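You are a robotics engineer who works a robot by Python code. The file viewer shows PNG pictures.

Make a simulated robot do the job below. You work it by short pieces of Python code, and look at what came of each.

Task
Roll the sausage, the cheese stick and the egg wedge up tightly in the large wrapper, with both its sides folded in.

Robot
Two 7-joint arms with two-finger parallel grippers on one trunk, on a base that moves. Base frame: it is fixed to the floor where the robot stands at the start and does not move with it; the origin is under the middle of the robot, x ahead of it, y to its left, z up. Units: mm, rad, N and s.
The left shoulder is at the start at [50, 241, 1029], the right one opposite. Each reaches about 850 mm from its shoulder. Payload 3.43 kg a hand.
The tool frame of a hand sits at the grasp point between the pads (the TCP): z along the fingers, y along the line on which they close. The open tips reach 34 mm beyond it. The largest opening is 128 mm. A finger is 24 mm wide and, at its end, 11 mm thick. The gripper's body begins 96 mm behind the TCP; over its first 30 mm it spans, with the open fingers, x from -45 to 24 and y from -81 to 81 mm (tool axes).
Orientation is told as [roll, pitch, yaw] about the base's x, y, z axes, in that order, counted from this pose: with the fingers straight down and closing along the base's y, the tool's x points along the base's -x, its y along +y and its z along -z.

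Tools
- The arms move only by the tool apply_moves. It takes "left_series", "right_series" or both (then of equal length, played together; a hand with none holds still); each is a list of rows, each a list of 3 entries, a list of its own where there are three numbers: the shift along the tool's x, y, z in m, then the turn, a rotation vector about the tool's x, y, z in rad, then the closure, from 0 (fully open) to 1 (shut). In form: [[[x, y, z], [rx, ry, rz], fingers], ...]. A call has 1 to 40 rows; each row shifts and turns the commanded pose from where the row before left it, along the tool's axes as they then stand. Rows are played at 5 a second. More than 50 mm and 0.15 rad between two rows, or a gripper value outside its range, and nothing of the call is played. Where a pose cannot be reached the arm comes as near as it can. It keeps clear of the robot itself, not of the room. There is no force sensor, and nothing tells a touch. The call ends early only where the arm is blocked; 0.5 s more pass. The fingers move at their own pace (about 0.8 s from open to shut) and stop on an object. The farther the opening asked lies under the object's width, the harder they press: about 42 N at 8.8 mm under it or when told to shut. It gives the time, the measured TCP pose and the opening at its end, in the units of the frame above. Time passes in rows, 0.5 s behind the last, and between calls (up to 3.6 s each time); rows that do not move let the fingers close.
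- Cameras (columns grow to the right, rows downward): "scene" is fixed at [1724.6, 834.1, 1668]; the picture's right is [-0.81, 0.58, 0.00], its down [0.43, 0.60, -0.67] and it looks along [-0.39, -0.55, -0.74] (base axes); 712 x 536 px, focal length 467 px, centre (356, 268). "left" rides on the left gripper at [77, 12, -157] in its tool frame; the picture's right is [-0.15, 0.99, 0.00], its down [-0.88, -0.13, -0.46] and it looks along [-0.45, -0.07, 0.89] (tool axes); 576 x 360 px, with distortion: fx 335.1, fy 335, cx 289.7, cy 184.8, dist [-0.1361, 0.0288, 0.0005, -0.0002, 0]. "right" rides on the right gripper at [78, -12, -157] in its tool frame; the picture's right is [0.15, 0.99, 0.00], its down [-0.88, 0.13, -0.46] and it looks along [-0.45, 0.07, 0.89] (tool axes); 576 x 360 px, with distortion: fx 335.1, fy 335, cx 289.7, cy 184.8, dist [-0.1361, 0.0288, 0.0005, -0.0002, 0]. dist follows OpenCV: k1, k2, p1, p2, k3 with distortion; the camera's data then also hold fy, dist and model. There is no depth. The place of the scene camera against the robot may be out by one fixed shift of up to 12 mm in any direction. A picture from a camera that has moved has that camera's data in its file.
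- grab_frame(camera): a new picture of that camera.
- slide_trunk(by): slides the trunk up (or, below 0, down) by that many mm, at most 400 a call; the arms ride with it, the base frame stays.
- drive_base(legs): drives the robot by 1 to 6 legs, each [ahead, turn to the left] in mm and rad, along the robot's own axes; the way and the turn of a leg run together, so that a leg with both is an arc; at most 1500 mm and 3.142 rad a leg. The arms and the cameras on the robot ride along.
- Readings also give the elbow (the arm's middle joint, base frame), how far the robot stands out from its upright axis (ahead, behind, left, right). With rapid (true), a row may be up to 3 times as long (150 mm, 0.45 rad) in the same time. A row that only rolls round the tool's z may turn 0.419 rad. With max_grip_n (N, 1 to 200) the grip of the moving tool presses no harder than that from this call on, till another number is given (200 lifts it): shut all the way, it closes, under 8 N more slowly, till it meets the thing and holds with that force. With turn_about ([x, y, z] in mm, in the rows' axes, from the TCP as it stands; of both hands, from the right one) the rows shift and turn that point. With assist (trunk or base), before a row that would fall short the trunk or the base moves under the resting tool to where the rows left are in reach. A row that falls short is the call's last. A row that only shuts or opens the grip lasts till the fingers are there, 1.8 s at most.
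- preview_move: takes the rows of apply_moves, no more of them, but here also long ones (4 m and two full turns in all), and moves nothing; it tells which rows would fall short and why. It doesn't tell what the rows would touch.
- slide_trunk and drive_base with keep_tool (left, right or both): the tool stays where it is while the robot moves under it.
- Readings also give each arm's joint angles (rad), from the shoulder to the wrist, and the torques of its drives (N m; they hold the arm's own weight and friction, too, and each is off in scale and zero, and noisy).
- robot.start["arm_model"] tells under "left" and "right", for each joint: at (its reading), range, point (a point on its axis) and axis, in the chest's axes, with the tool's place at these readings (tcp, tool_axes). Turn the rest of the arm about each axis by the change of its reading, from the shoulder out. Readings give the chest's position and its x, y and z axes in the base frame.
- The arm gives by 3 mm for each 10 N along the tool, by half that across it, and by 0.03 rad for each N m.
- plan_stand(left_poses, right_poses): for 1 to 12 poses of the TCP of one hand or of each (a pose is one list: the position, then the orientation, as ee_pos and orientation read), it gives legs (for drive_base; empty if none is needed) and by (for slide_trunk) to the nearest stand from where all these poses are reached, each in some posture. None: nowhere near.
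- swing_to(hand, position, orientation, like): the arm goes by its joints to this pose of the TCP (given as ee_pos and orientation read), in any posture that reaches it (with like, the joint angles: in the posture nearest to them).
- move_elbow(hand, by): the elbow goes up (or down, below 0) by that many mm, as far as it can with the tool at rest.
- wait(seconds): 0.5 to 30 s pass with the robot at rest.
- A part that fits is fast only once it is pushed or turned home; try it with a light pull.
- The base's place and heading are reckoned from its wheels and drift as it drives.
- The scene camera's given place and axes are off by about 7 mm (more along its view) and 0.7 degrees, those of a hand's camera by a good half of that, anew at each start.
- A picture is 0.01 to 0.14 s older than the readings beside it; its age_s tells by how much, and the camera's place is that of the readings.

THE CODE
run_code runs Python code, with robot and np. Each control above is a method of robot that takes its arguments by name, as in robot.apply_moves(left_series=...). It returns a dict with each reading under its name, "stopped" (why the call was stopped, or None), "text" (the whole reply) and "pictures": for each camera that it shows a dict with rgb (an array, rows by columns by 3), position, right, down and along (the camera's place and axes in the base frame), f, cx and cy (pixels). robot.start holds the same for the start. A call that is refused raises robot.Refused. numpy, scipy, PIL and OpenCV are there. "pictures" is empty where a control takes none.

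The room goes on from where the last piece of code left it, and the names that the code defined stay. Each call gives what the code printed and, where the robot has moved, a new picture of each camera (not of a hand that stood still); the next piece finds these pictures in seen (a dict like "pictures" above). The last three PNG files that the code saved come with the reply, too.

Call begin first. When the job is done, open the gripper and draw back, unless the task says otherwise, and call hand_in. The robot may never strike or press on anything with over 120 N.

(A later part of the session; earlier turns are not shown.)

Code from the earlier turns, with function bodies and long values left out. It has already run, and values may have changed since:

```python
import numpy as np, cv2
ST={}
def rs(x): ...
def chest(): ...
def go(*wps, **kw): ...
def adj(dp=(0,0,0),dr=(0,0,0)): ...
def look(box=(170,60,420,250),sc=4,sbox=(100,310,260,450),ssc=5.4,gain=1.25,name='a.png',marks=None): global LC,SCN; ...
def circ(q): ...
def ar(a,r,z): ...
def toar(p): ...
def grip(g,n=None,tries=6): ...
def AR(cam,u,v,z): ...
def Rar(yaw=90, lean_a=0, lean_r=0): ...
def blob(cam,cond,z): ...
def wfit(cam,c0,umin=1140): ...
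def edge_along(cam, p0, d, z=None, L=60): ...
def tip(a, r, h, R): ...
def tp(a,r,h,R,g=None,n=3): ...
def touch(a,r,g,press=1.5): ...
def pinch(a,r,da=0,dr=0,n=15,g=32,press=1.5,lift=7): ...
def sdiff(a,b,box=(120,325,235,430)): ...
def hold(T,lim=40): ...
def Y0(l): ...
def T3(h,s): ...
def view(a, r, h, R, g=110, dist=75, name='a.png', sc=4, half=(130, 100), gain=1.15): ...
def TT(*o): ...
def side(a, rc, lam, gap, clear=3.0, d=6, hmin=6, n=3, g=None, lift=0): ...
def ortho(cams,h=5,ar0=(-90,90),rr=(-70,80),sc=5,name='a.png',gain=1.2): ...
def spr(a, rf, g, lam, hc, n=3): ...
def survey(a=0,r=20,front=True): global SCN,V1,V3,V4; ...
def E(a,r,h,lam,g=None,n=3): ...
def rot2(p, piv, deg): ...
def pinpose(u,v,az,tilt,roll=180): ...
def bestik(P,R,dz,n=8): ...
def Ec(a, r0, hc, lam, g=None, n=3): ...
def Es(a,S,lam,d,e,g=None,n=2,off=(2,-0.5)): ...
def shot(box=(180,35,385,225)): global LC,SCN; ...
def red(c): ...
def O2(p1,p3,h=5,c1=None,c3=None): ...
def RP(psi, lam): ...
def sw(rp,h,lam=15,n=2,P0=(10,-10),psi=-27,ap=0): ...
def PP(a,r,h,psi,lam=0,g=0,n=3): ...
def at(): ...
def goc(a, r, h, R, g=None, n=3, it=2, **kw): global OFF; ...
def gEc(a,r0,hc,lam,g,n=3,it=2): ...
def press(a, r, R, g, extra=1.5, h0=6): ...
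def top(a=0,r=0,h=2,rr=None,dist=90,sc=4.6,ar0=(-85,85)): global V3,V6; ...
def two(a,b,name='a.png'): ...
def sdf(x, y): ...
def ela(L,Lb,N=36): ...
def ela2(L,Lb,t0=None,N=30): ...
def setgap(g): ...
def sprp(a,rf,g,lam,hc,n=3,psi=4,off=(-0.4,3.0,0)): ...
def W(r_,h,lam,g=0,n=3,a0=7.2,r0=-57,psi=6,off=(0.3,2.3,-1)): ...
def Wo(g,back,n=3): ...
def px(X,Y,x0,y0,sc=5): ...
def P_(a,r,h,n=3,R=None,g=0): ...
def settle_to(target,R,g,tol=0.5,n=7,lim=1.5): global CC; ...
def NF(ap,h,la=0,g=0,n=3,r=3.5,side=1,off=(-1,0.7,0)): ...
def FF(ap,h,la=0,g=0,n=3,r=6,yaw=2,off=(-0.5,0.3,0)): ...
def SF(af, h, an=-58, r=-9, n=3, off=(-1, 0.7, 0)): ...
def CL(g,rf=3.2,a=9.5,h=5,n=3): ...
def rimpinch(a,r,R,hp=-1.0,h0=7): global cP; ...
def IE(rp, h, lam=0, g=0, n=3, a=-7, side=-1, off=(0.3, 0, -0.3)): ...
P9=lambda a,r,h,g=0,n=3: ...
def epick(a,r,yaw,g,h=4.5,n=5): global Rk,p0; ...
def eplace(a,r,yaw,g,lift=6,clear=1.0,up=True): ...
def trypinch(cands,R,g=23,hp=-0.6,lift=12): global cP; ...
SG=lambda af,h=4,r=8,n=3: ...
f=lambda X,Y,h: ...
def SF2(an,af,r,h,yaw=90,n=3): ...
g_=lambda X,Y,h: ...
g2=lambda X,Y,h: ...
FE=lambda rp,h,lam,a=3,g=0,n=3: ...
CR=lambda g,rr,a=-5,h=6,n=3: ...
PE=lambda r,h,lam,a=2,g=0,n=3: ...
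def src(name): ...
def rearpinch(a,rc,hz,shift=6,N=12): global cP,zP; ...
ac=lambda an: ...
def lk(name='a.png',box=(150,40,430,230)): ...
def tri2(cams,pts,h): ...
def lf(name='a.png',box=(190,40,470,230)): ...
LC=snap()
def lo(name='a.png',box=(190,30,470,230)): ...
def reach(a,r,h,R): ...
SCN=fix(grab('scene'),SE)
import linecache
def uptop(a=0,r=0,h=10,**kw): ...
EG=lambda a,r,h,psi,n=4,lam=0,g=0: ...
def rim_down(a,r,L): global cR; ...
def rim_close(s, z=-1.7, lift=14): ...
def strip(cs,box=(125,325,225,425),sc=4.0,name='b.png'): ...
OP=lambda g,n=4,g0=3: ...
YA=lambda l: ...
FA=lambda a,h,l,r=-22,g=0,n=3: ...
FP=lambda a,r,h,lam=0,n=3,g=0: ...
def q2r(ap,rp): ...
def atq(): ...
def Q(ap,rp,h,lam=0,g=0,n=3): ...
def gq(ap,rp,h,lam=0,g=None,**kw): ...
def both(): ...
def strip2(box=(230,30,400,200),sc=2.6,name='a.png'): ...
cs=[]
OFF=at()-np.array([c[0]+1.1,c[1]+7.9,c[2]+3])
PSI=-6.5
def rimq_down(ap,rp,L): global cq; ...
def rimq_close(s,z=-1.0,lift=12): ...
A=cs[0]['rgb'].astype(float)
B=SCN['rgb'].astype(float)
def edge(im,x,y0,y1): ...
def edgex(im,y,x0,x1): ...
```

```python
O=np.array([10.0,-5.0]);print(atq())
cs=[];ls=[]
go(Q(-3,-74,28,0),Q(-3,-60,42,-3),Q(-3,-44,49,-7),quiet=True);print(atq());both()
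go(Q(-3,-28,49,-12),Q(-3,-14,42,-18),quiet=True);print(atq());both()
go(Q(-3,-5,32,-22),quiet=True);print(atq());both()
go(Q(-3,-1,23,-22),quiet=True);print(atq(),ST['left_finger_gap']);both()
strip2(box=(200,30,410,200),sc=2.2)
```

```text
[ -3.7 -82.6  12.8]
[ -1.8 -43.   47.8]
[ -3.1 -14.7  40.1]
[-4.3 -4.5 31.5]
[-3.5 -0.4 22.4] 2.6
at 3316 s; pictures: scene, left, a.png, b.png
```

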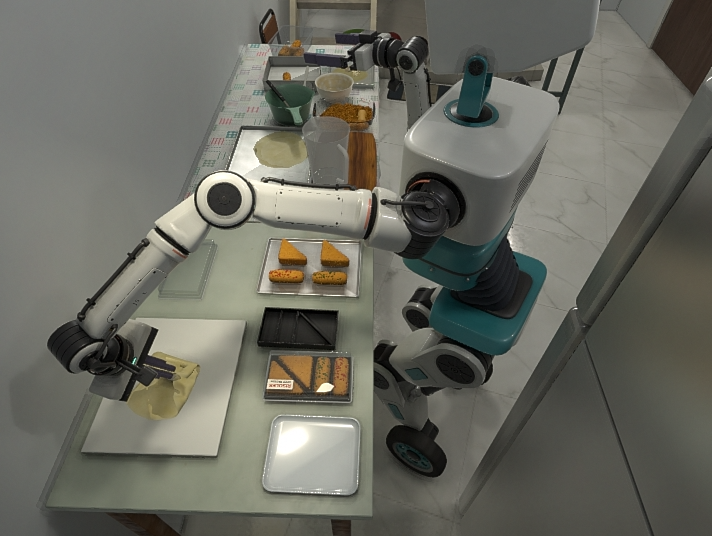

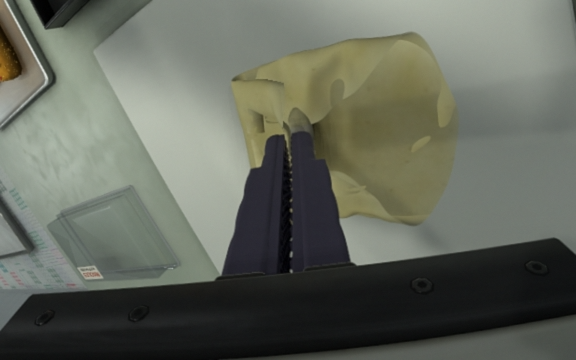

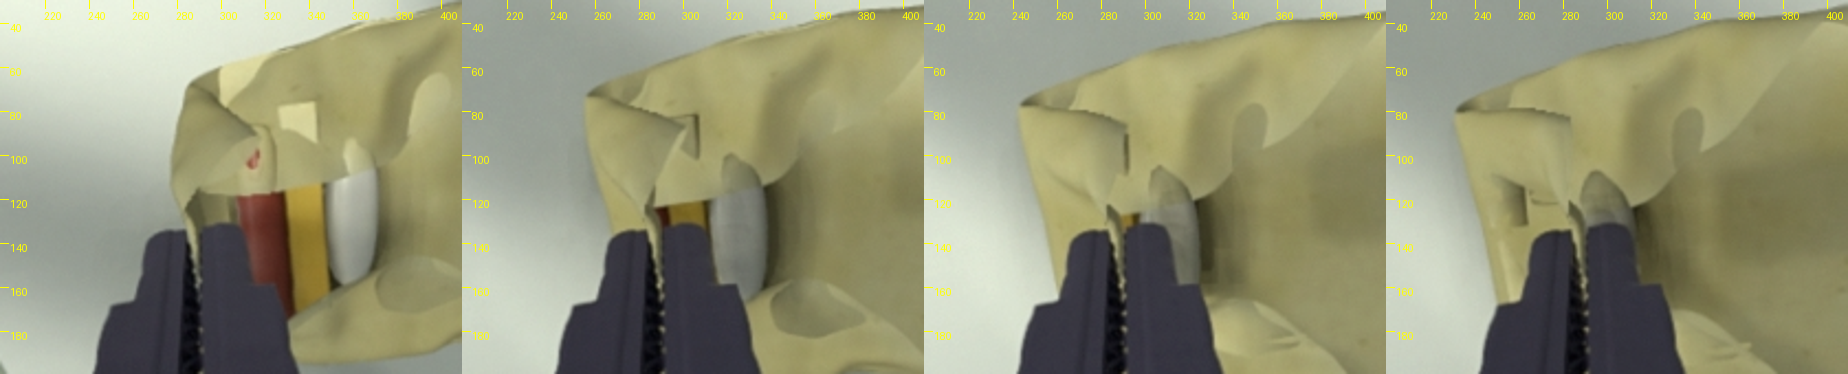

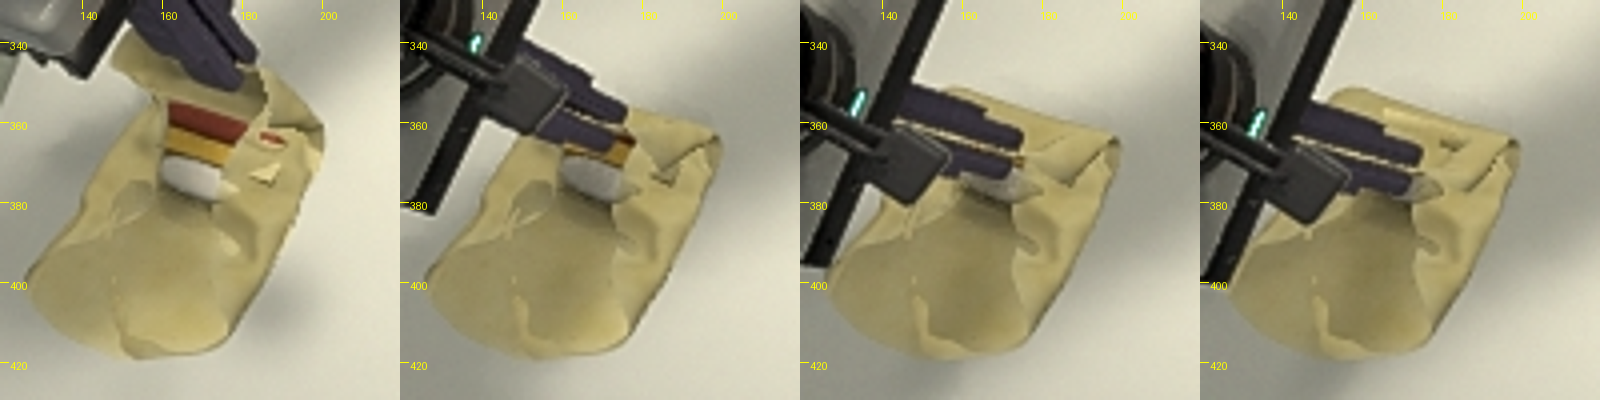

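```python
cs=[];ls=[]
go(Q(-3,2,19.5,-14),quiet=True);print(atq());both()
go(Q(-3,4,17,-6),quiet=True);print(atq());both()
go(Q(-3,6,16,0),quiet=True);print(atq(),ST['left_finger_gap']);both()
strip2(box=(200,30,410,200),sc=2.9)
print([round(edge(c_['rgb'].astype(float),165,410,425),2) for c_ in cs])
```

```text
[-3.5  2.5 19.1]
[-3.7  4.2 16.4]
[-3.2  6.5 14.8] 2.6
[np.float64(417.78), np.float64(417.81), np.float64(418.87)]
at 3320 s; pictures: scene, left, a.png, b.png
```

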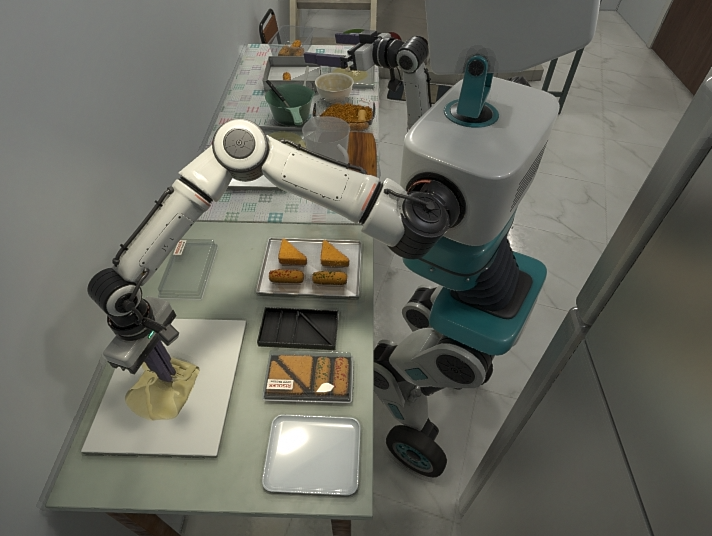

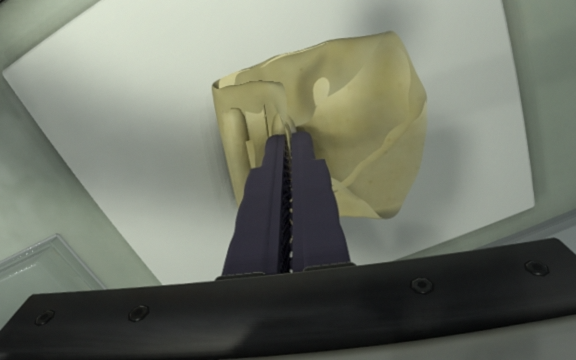

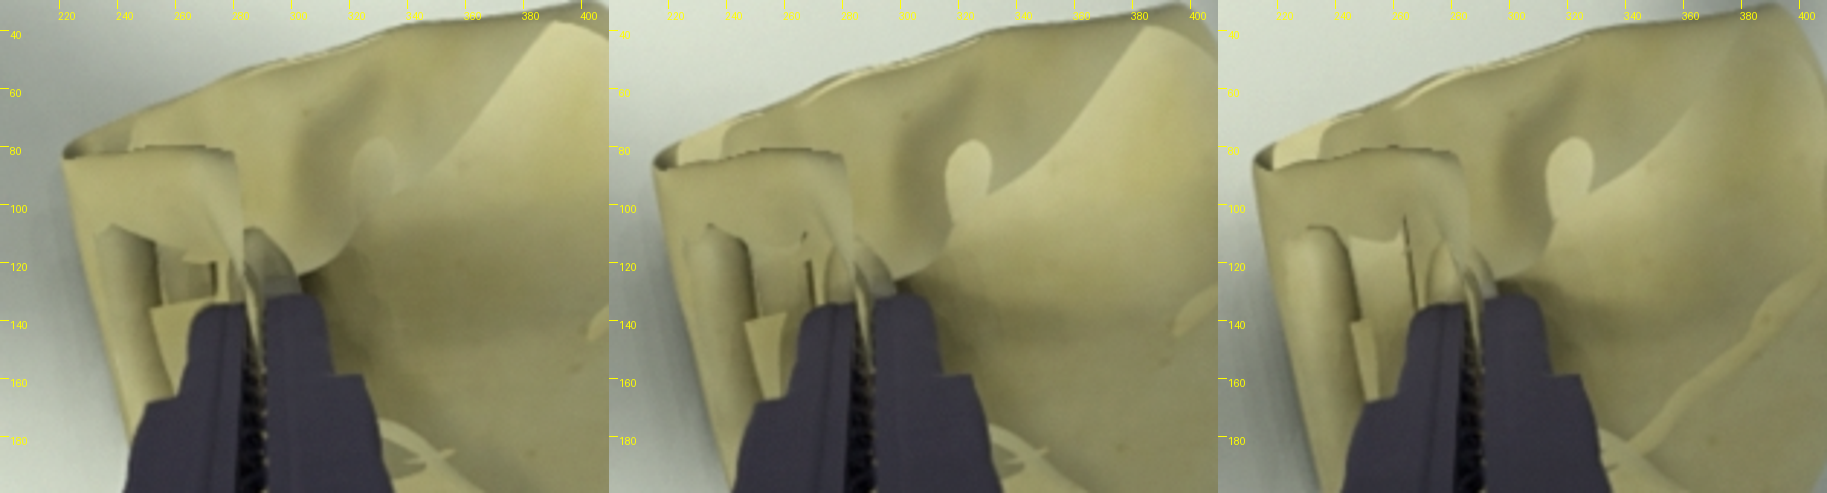

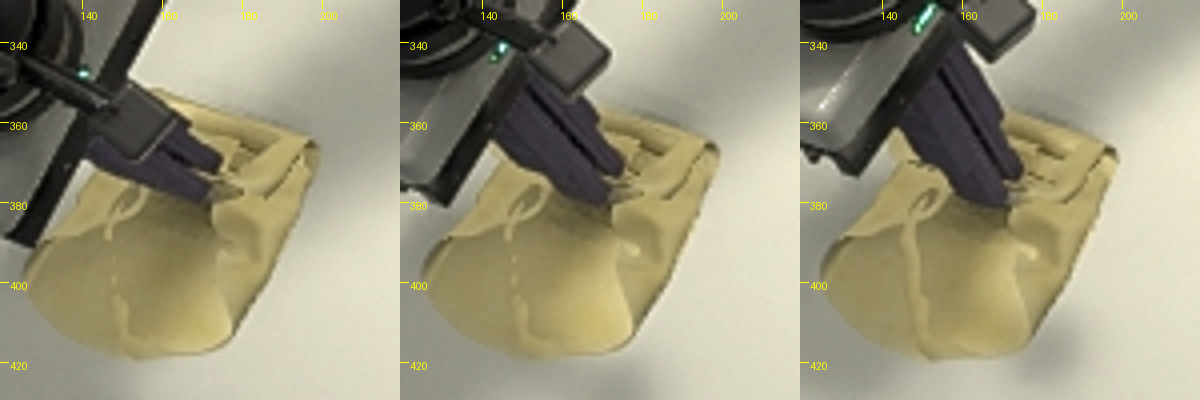

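```python
cs=[];ls=[]
go(Q(-3,11,16,0,12),Q(-3,17,16,0,24),Q(-3,17,16,0,24,2),quiet=True,max_grip_n=200);print(atq(),ST['left_finger_gap']);both()
go(Q(-3,18,24,0,24,6),quiet=True);both()
go(Q(-3,18,45,0,24,5),quiet=True);both()
strip2(box=(190,30,400,200),sc=2.9)
uptop(10,5,h=12,rr=(-65,100),sc=4.6)
```

```text
[-3.3 16.5 15.6] 23.9
at 3330 s; pictures: scene, left, b.png, a.png
```

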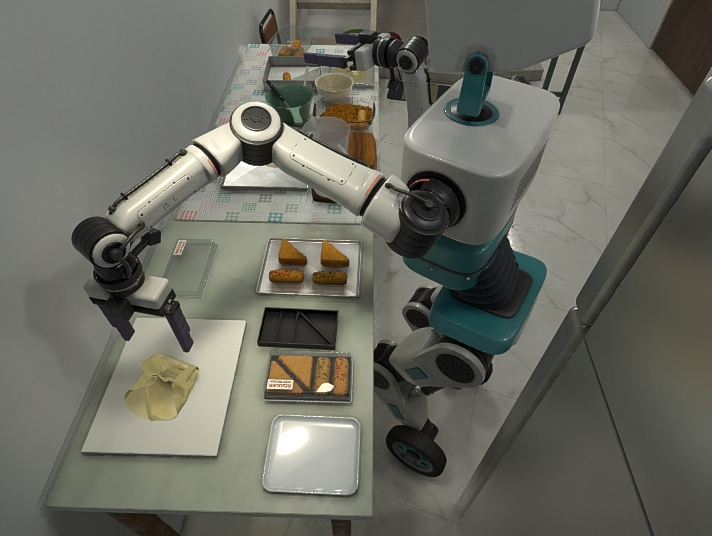

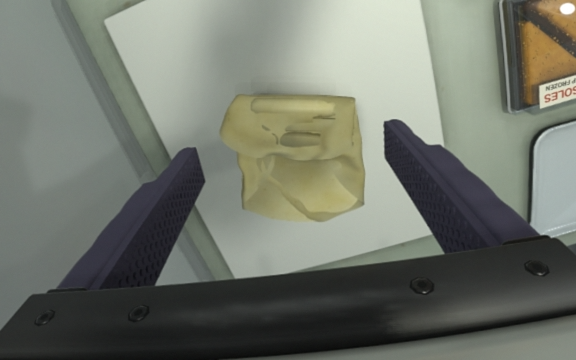

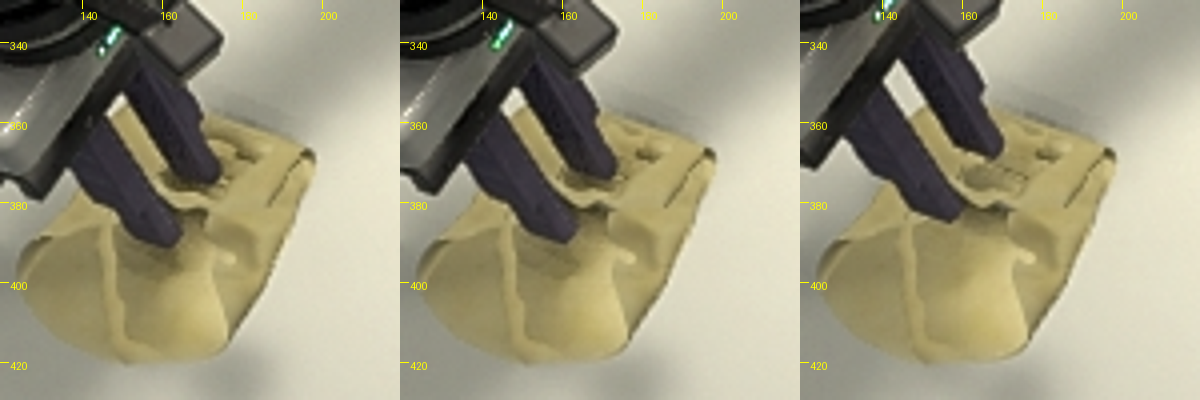

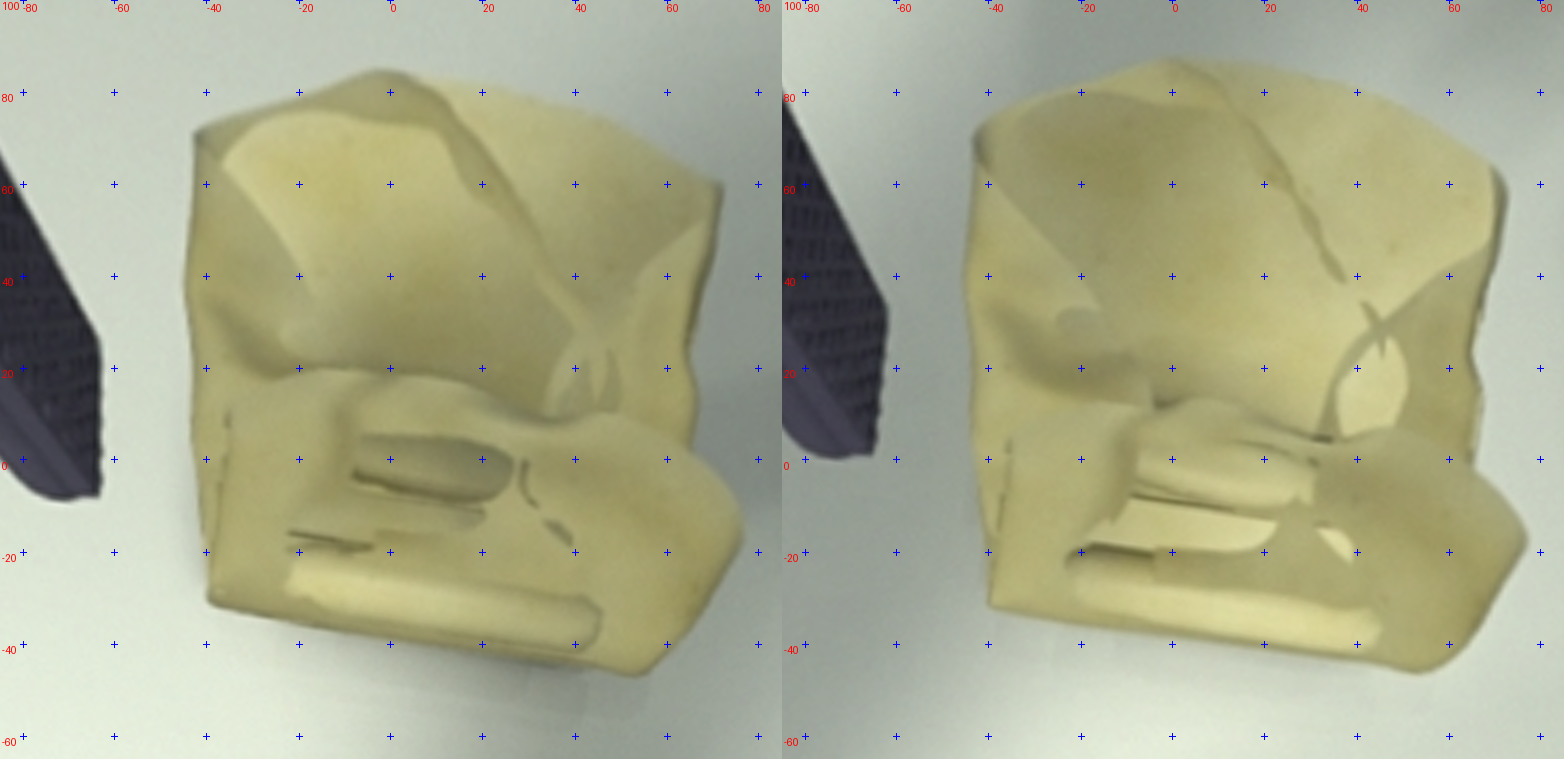

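```python
O=np.array([10.0,-2.0]);PSI=-8.5
go(tp(8,20,90,RP(PSI,0),0,6),quiet=True,astep=0.14,max_grip_n=200);setgap(0)
gq(-5,20.5,36,0,0,n=4,it=2)
cs=[];ls=[];both()
for h_ in (20,12,5):
    go(Q(-5,20.5,h_,0,0,4),quiet=True);print(atq());both()
strip2(box=(190,30,400,200),sc=2.2)
```

```text
gap set 0.0
at [ 8.3 17.6 37.3] off [ 2.2  0.2 -0.8] gap 0.0
 q [-4.6 19.1 37.3]
[-5.4 20.5 20.6]
[-5.3 19.8 12.1]
[-6.  20.5  5. ]
at 3339 s; pictures: scene, left, a.png, b.png
```

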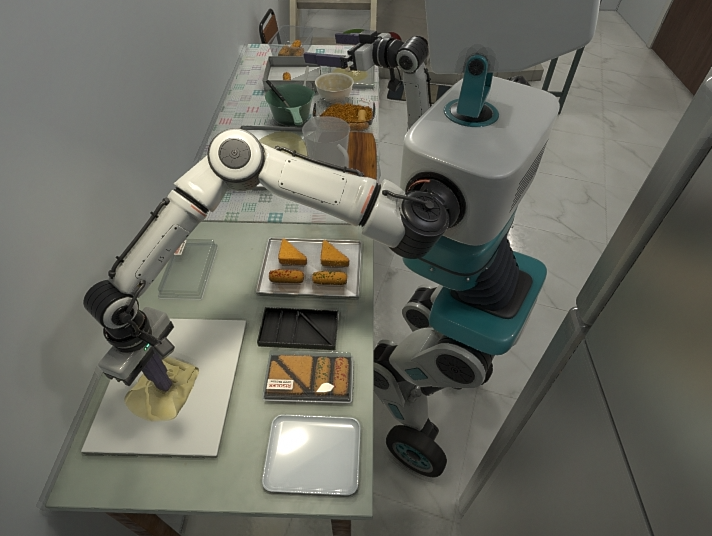

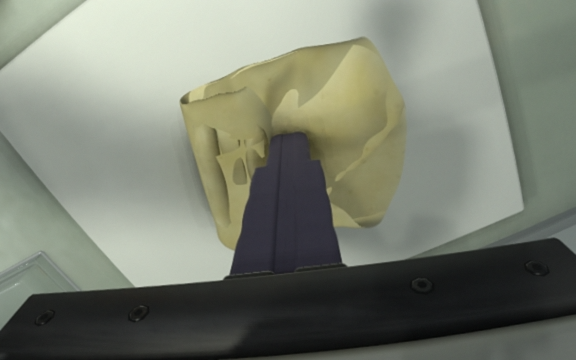

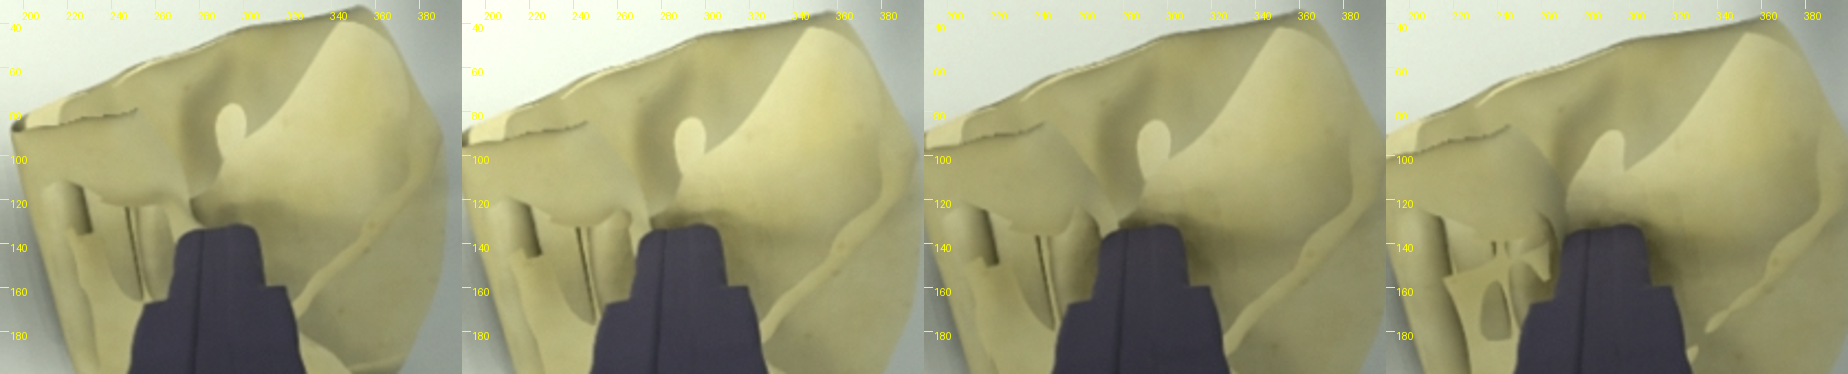

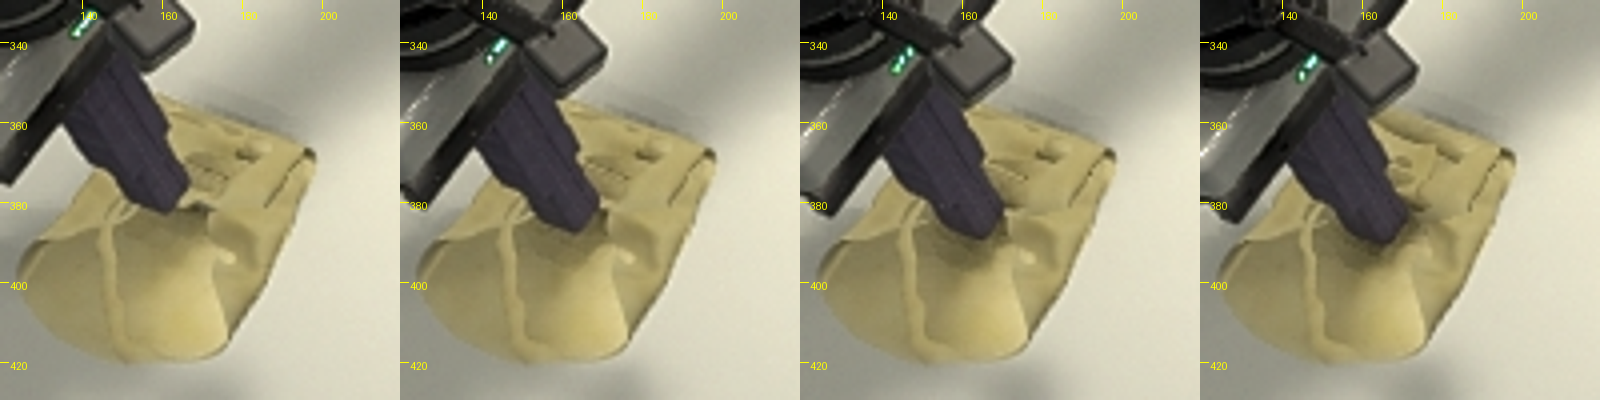

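```python
cs=[];ls=[]
go(Q(-5,20.5,3.5,0,0,3),quiet=True);print(atq());both()
go(Q(-5,24,4.5,0,0,3),Q(-3,34,7,0,0,5),quiet=True);both()
go(Q(-3,38,40,0,0,5),quiet=True);both()
strip2(box=(160,30,370,200),sc=2.9)
uptop(10,5,h=12,rr=(-65,100),sc=4.6)
```

```text
[-5.6 20.   5.8]
at 3349 s; pictures: scene, left, b.png, a.png
```

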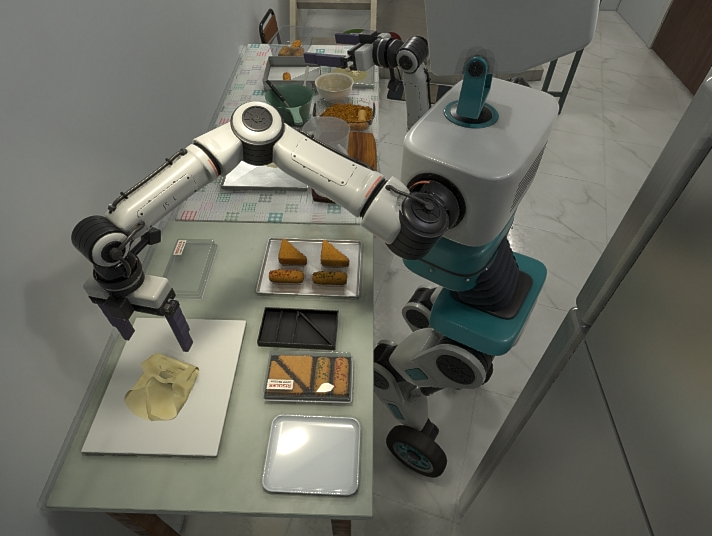

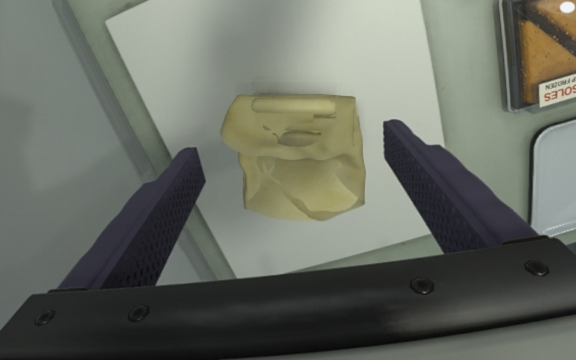

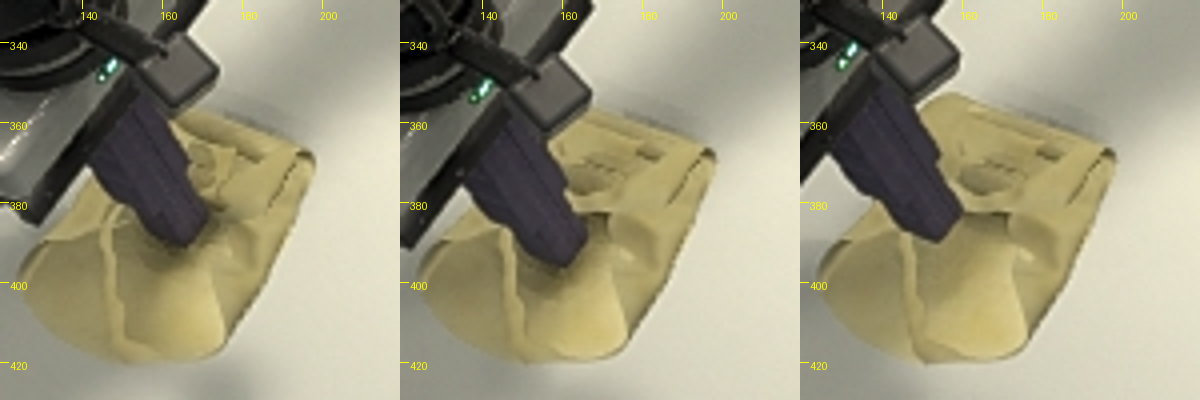

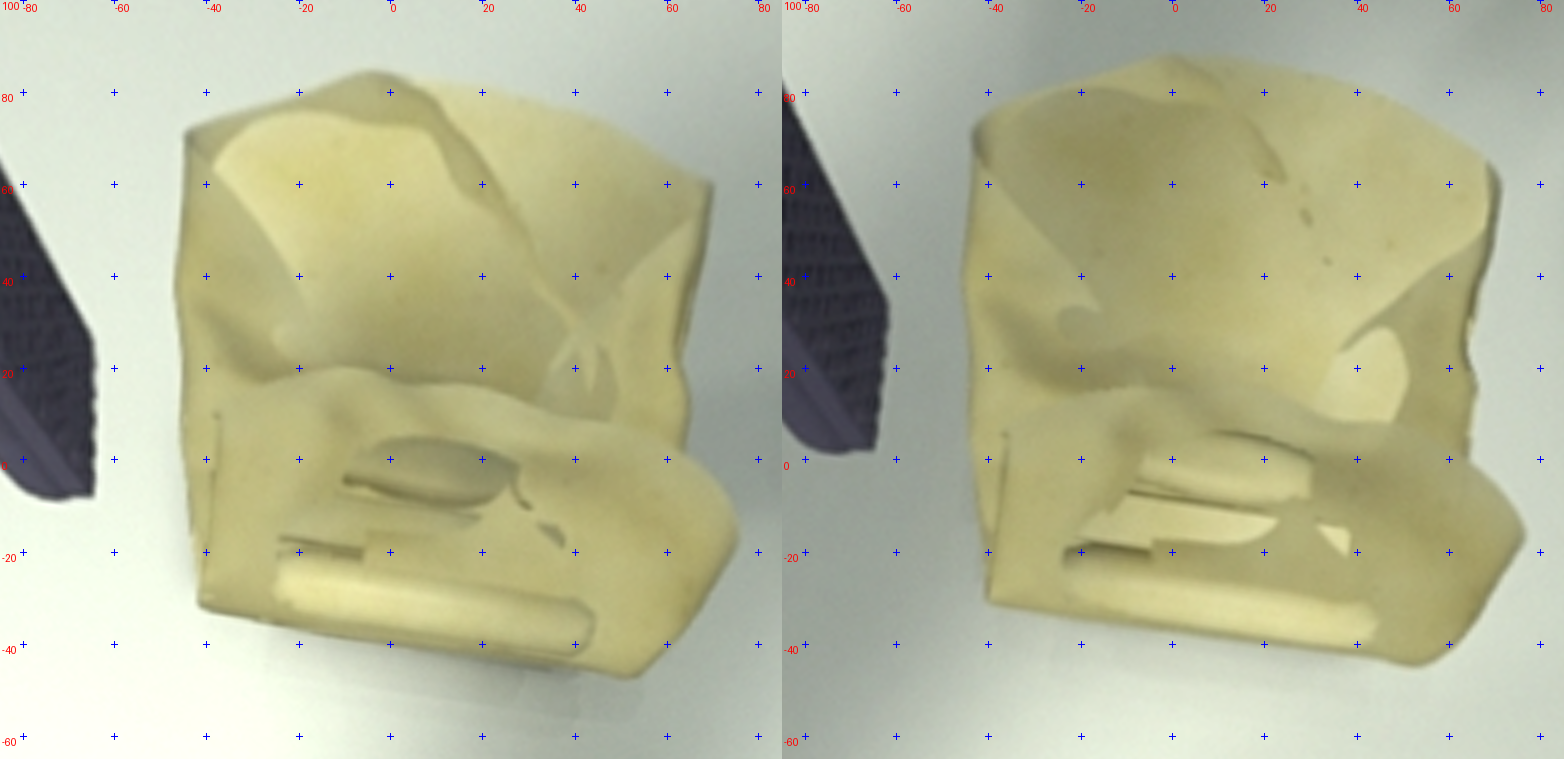

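```python
O=np.array([9.0,-2.0]);L=-5
go(tp(12,30,90,RP(PSI,L),3,6),quiet=True,astep=0.14,max_grip_n=200);setgap(3)
gq(-1,33,28,L,3,n=4,it=2)
gq(-1,33,8,L,3,n=4,it=2)
for hh in (4,1.5,-0.8):
    go(Q(-1,33,hh,L,3,2),quiet=True);print(hh,atq())
OPq=lambda g,n=4,g0=3: Q(-1,33-(g-g0)/2,-0.8+(g-g0)/2*0.087,L,g,n)
cs=[];ls=[];both()
for g in (9,14):
    go(OPq(g),quiet=True,max_grip_n=200);print(atq(),ST['left_finger_gap']);both()
strip2(box=(150,30,360,200),sc=2.9)
```

```text
gap set 3.2
at [14.3 29.2 27.4] off [ 2.6 -1.2 -0.6] gap 3.2
 q [ 0.6 31.6 27.4]
at [13.6 29.2  8.5] off [ 2.1 -1.4  0.2] gap 3.2
 q [-0.1 31.5  8.5]
4 [-1.1 33.2  4.2]
1.5 [-1.6 34.   2.1]
-0.8 [-1.7 34.1  1.9]
[-2.  32.5  1.7] 8.8
[-1.6 29.3  1.9] 16.3
at 3361 s; pictures: scene, left, a.png, b.png
```

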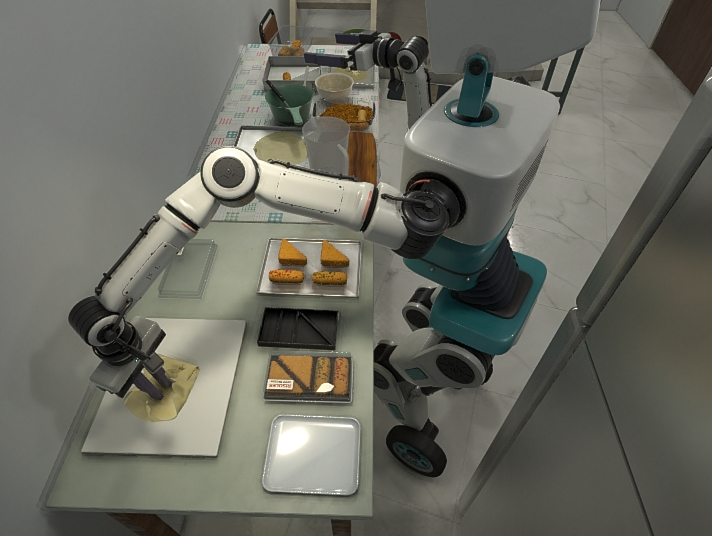

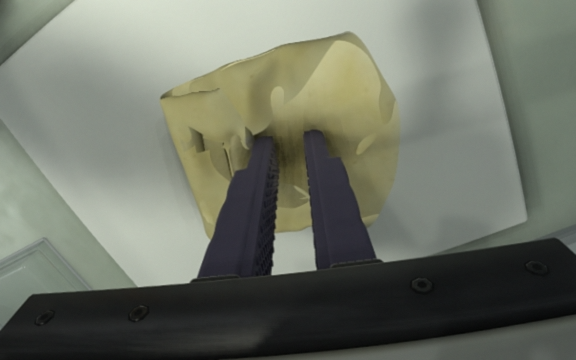

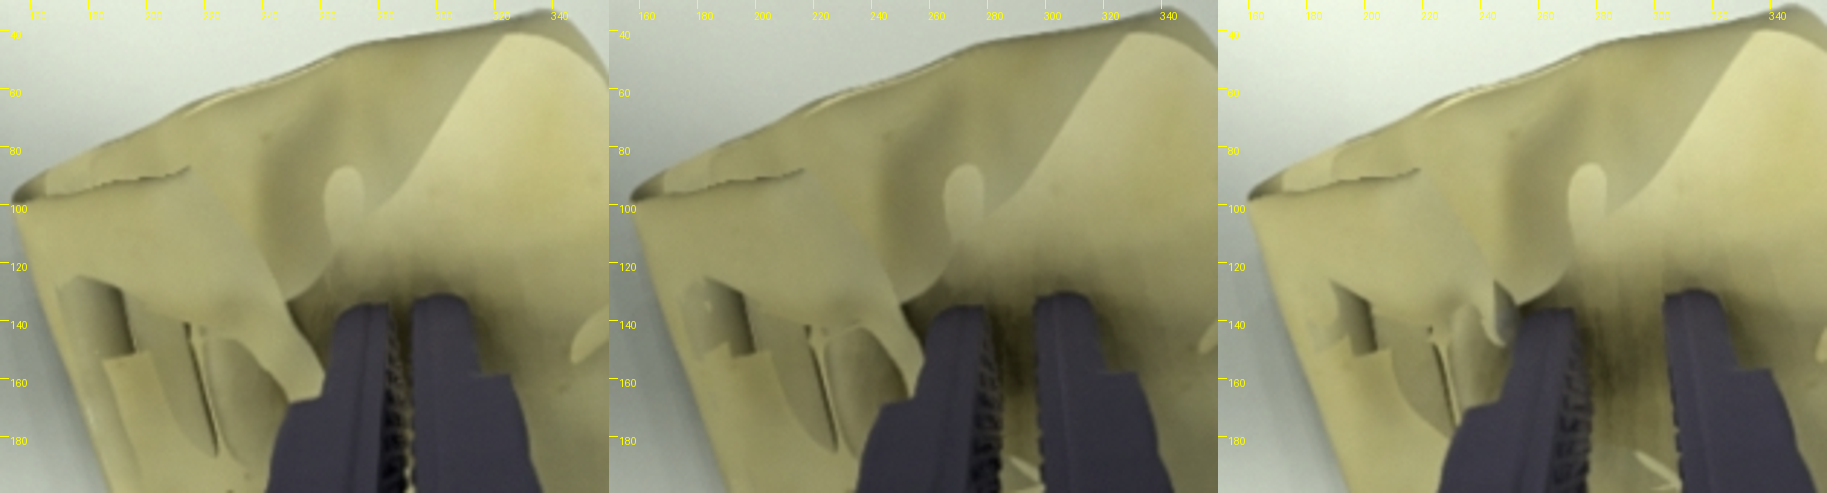

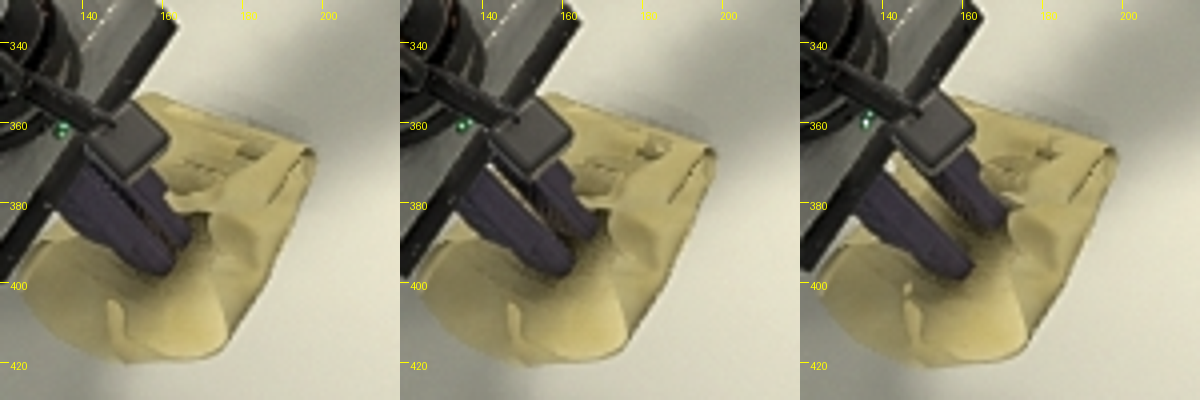

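```python
cs=[];ls=[]
for g in (20,24):
    go(OPq(g),quiet=True,max_grip_n=200);p=atq();print(p,ST['left_finger_gap'],'face',p[1]-ST['left_finger_gap']/2-11);both()
strip2(box=(150,30,360,200),sc=4)
```

```text
[-1.3 26.9  2. ] 19.7 face 6.049999999999997
[-1.2 24.6  2.7] 23.8 face 1.700000000000001
at 3365 s; pictures: scene, left, a.png, b.png
```

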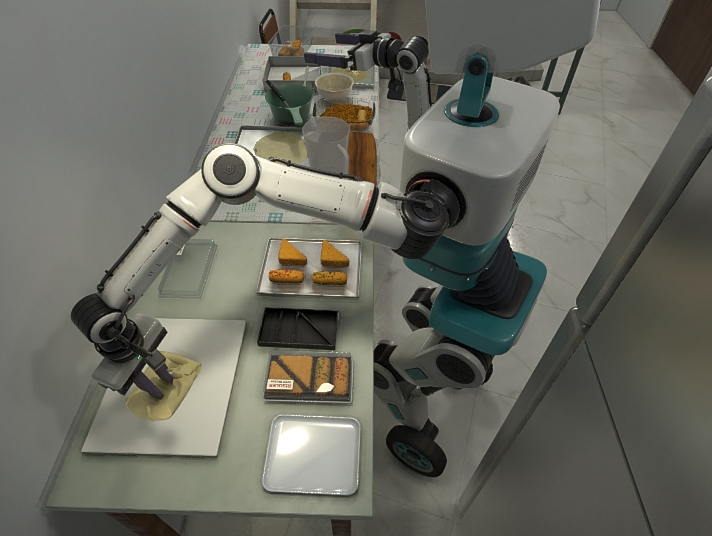

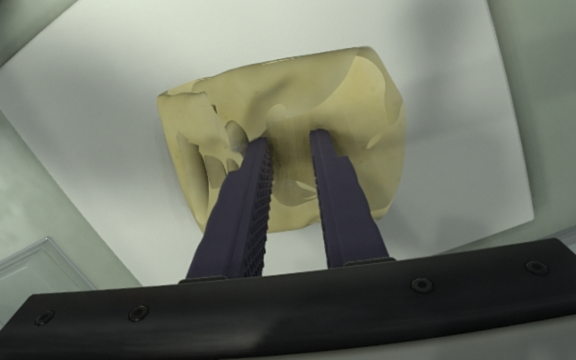

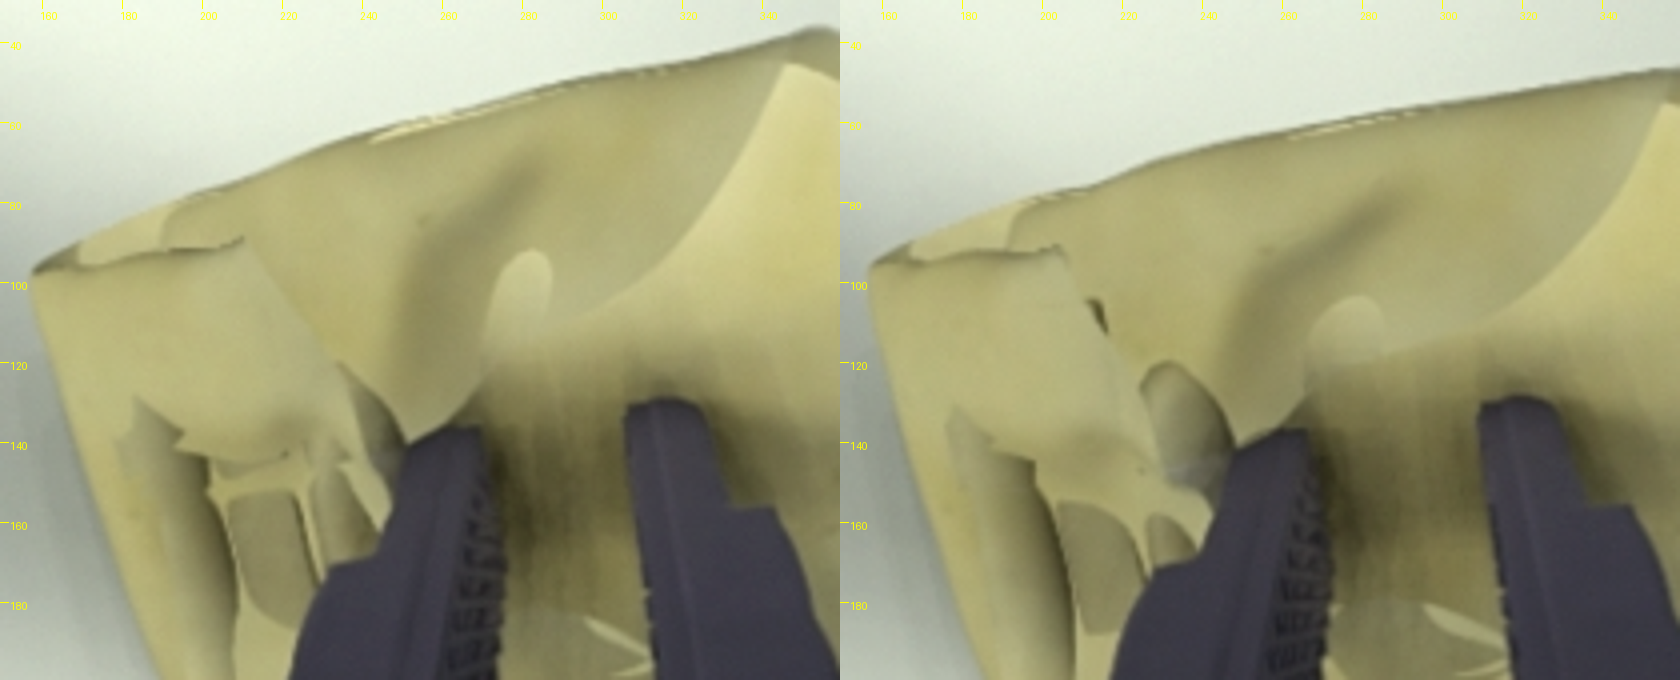

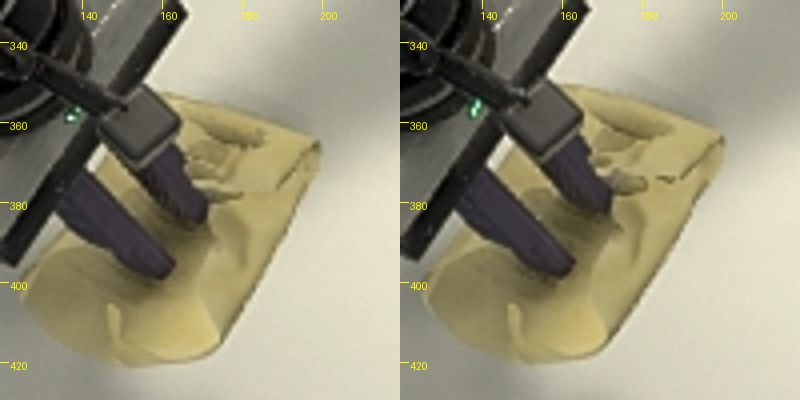

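```python
go(OPq(18),OPq(12),quiet=True,max_grip_n=200)
go(Q(-1,29,8,L,12,4),Q(-1,30,45,L,12,5),quiet=True)
uptop(10,5,h=12,rr=(-65,100),sc=4.6)
```

```text
at 3377 s; pictures: scene, left, a.png
```

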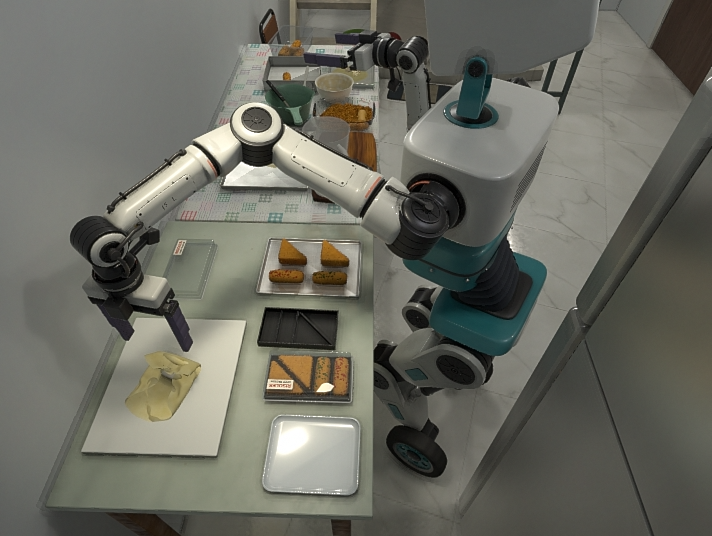

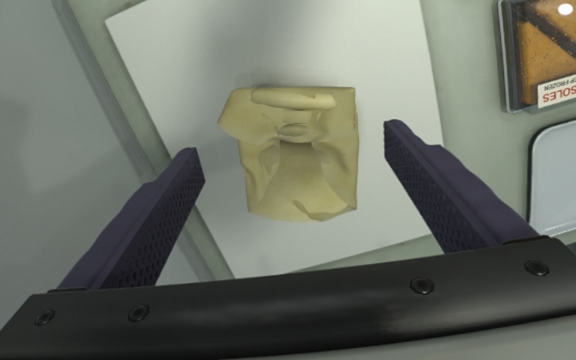

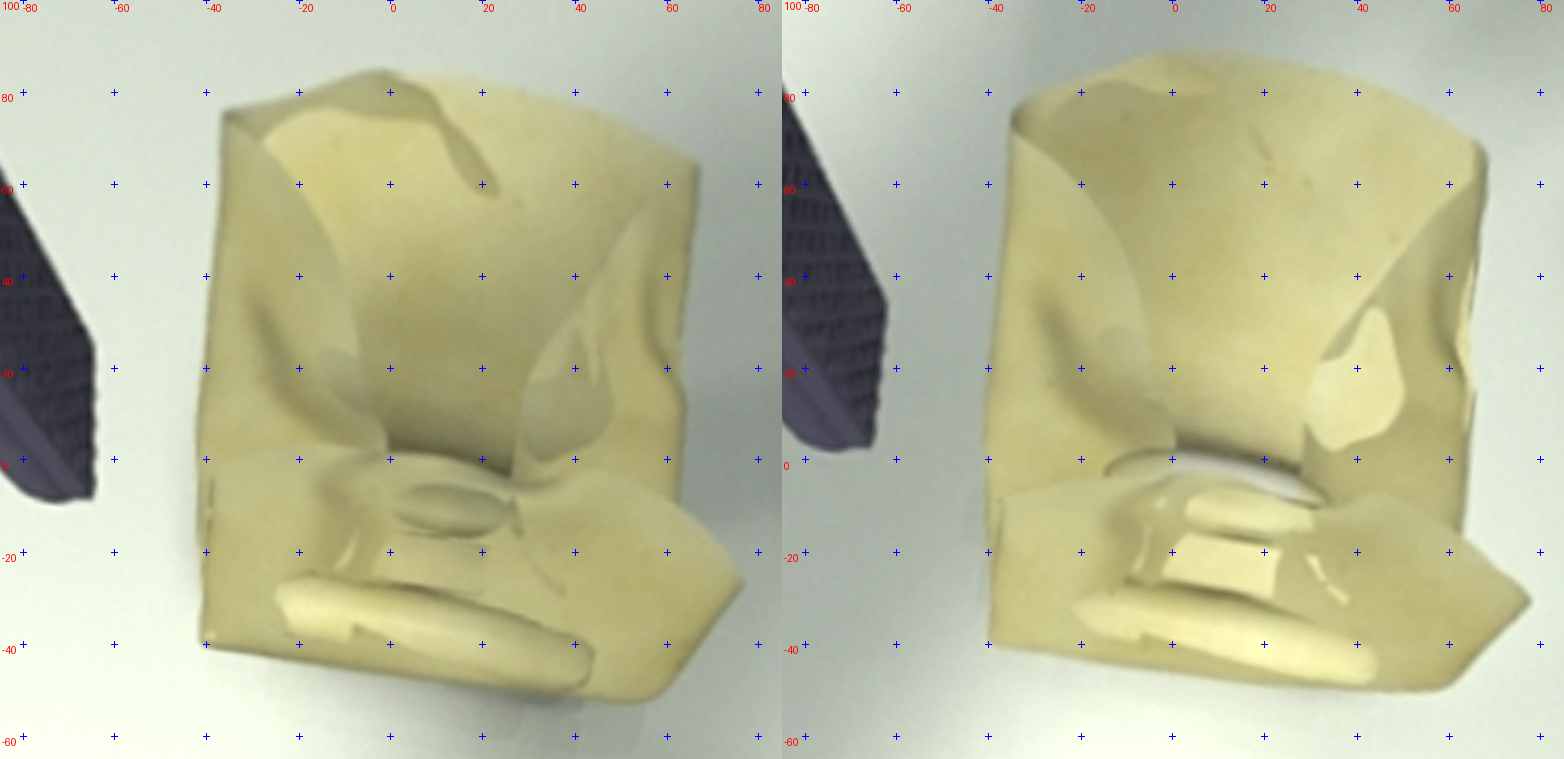

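```python
O=np.array([10.0,-7.0]);PSI=-9.0
RE=Rar(90+PSI,0,0)
def QE(an,af,rp,h,n=3):
    x=q2r((an+af)/2,rp);return tp(x[0]-OFF[0],x[1]-OFF[1],h-OFF[2],RE,af-an,n)
x=q2r(11,-10);print(x)
go(tp(x[0],x[1],70,RE,127,4),quiet=True,max_grip_n=200);setgap(127)
goc(x[0],x[1],35,RE,127,n=4,it=2)
goc(x[0],x[1],6,RE,127,n=5,it=1)
print(atq())
look(box=(130,40,450,230),sc=3.2,sbox=(115,320,225,430),ssc=6)
```

```text
[ 19.3 -18.6]
gap set 127.1
at [ 19.3 -19.3  35.1] off [2.3 0.8 0. ] gap 127.1
at [ 19.  -19.3   6.6] off [2.  0.1 0.6] gap 127.1
[ 10.8 -10.7   6.6]
at 3382 s; pictures: scene, left, a.png
```

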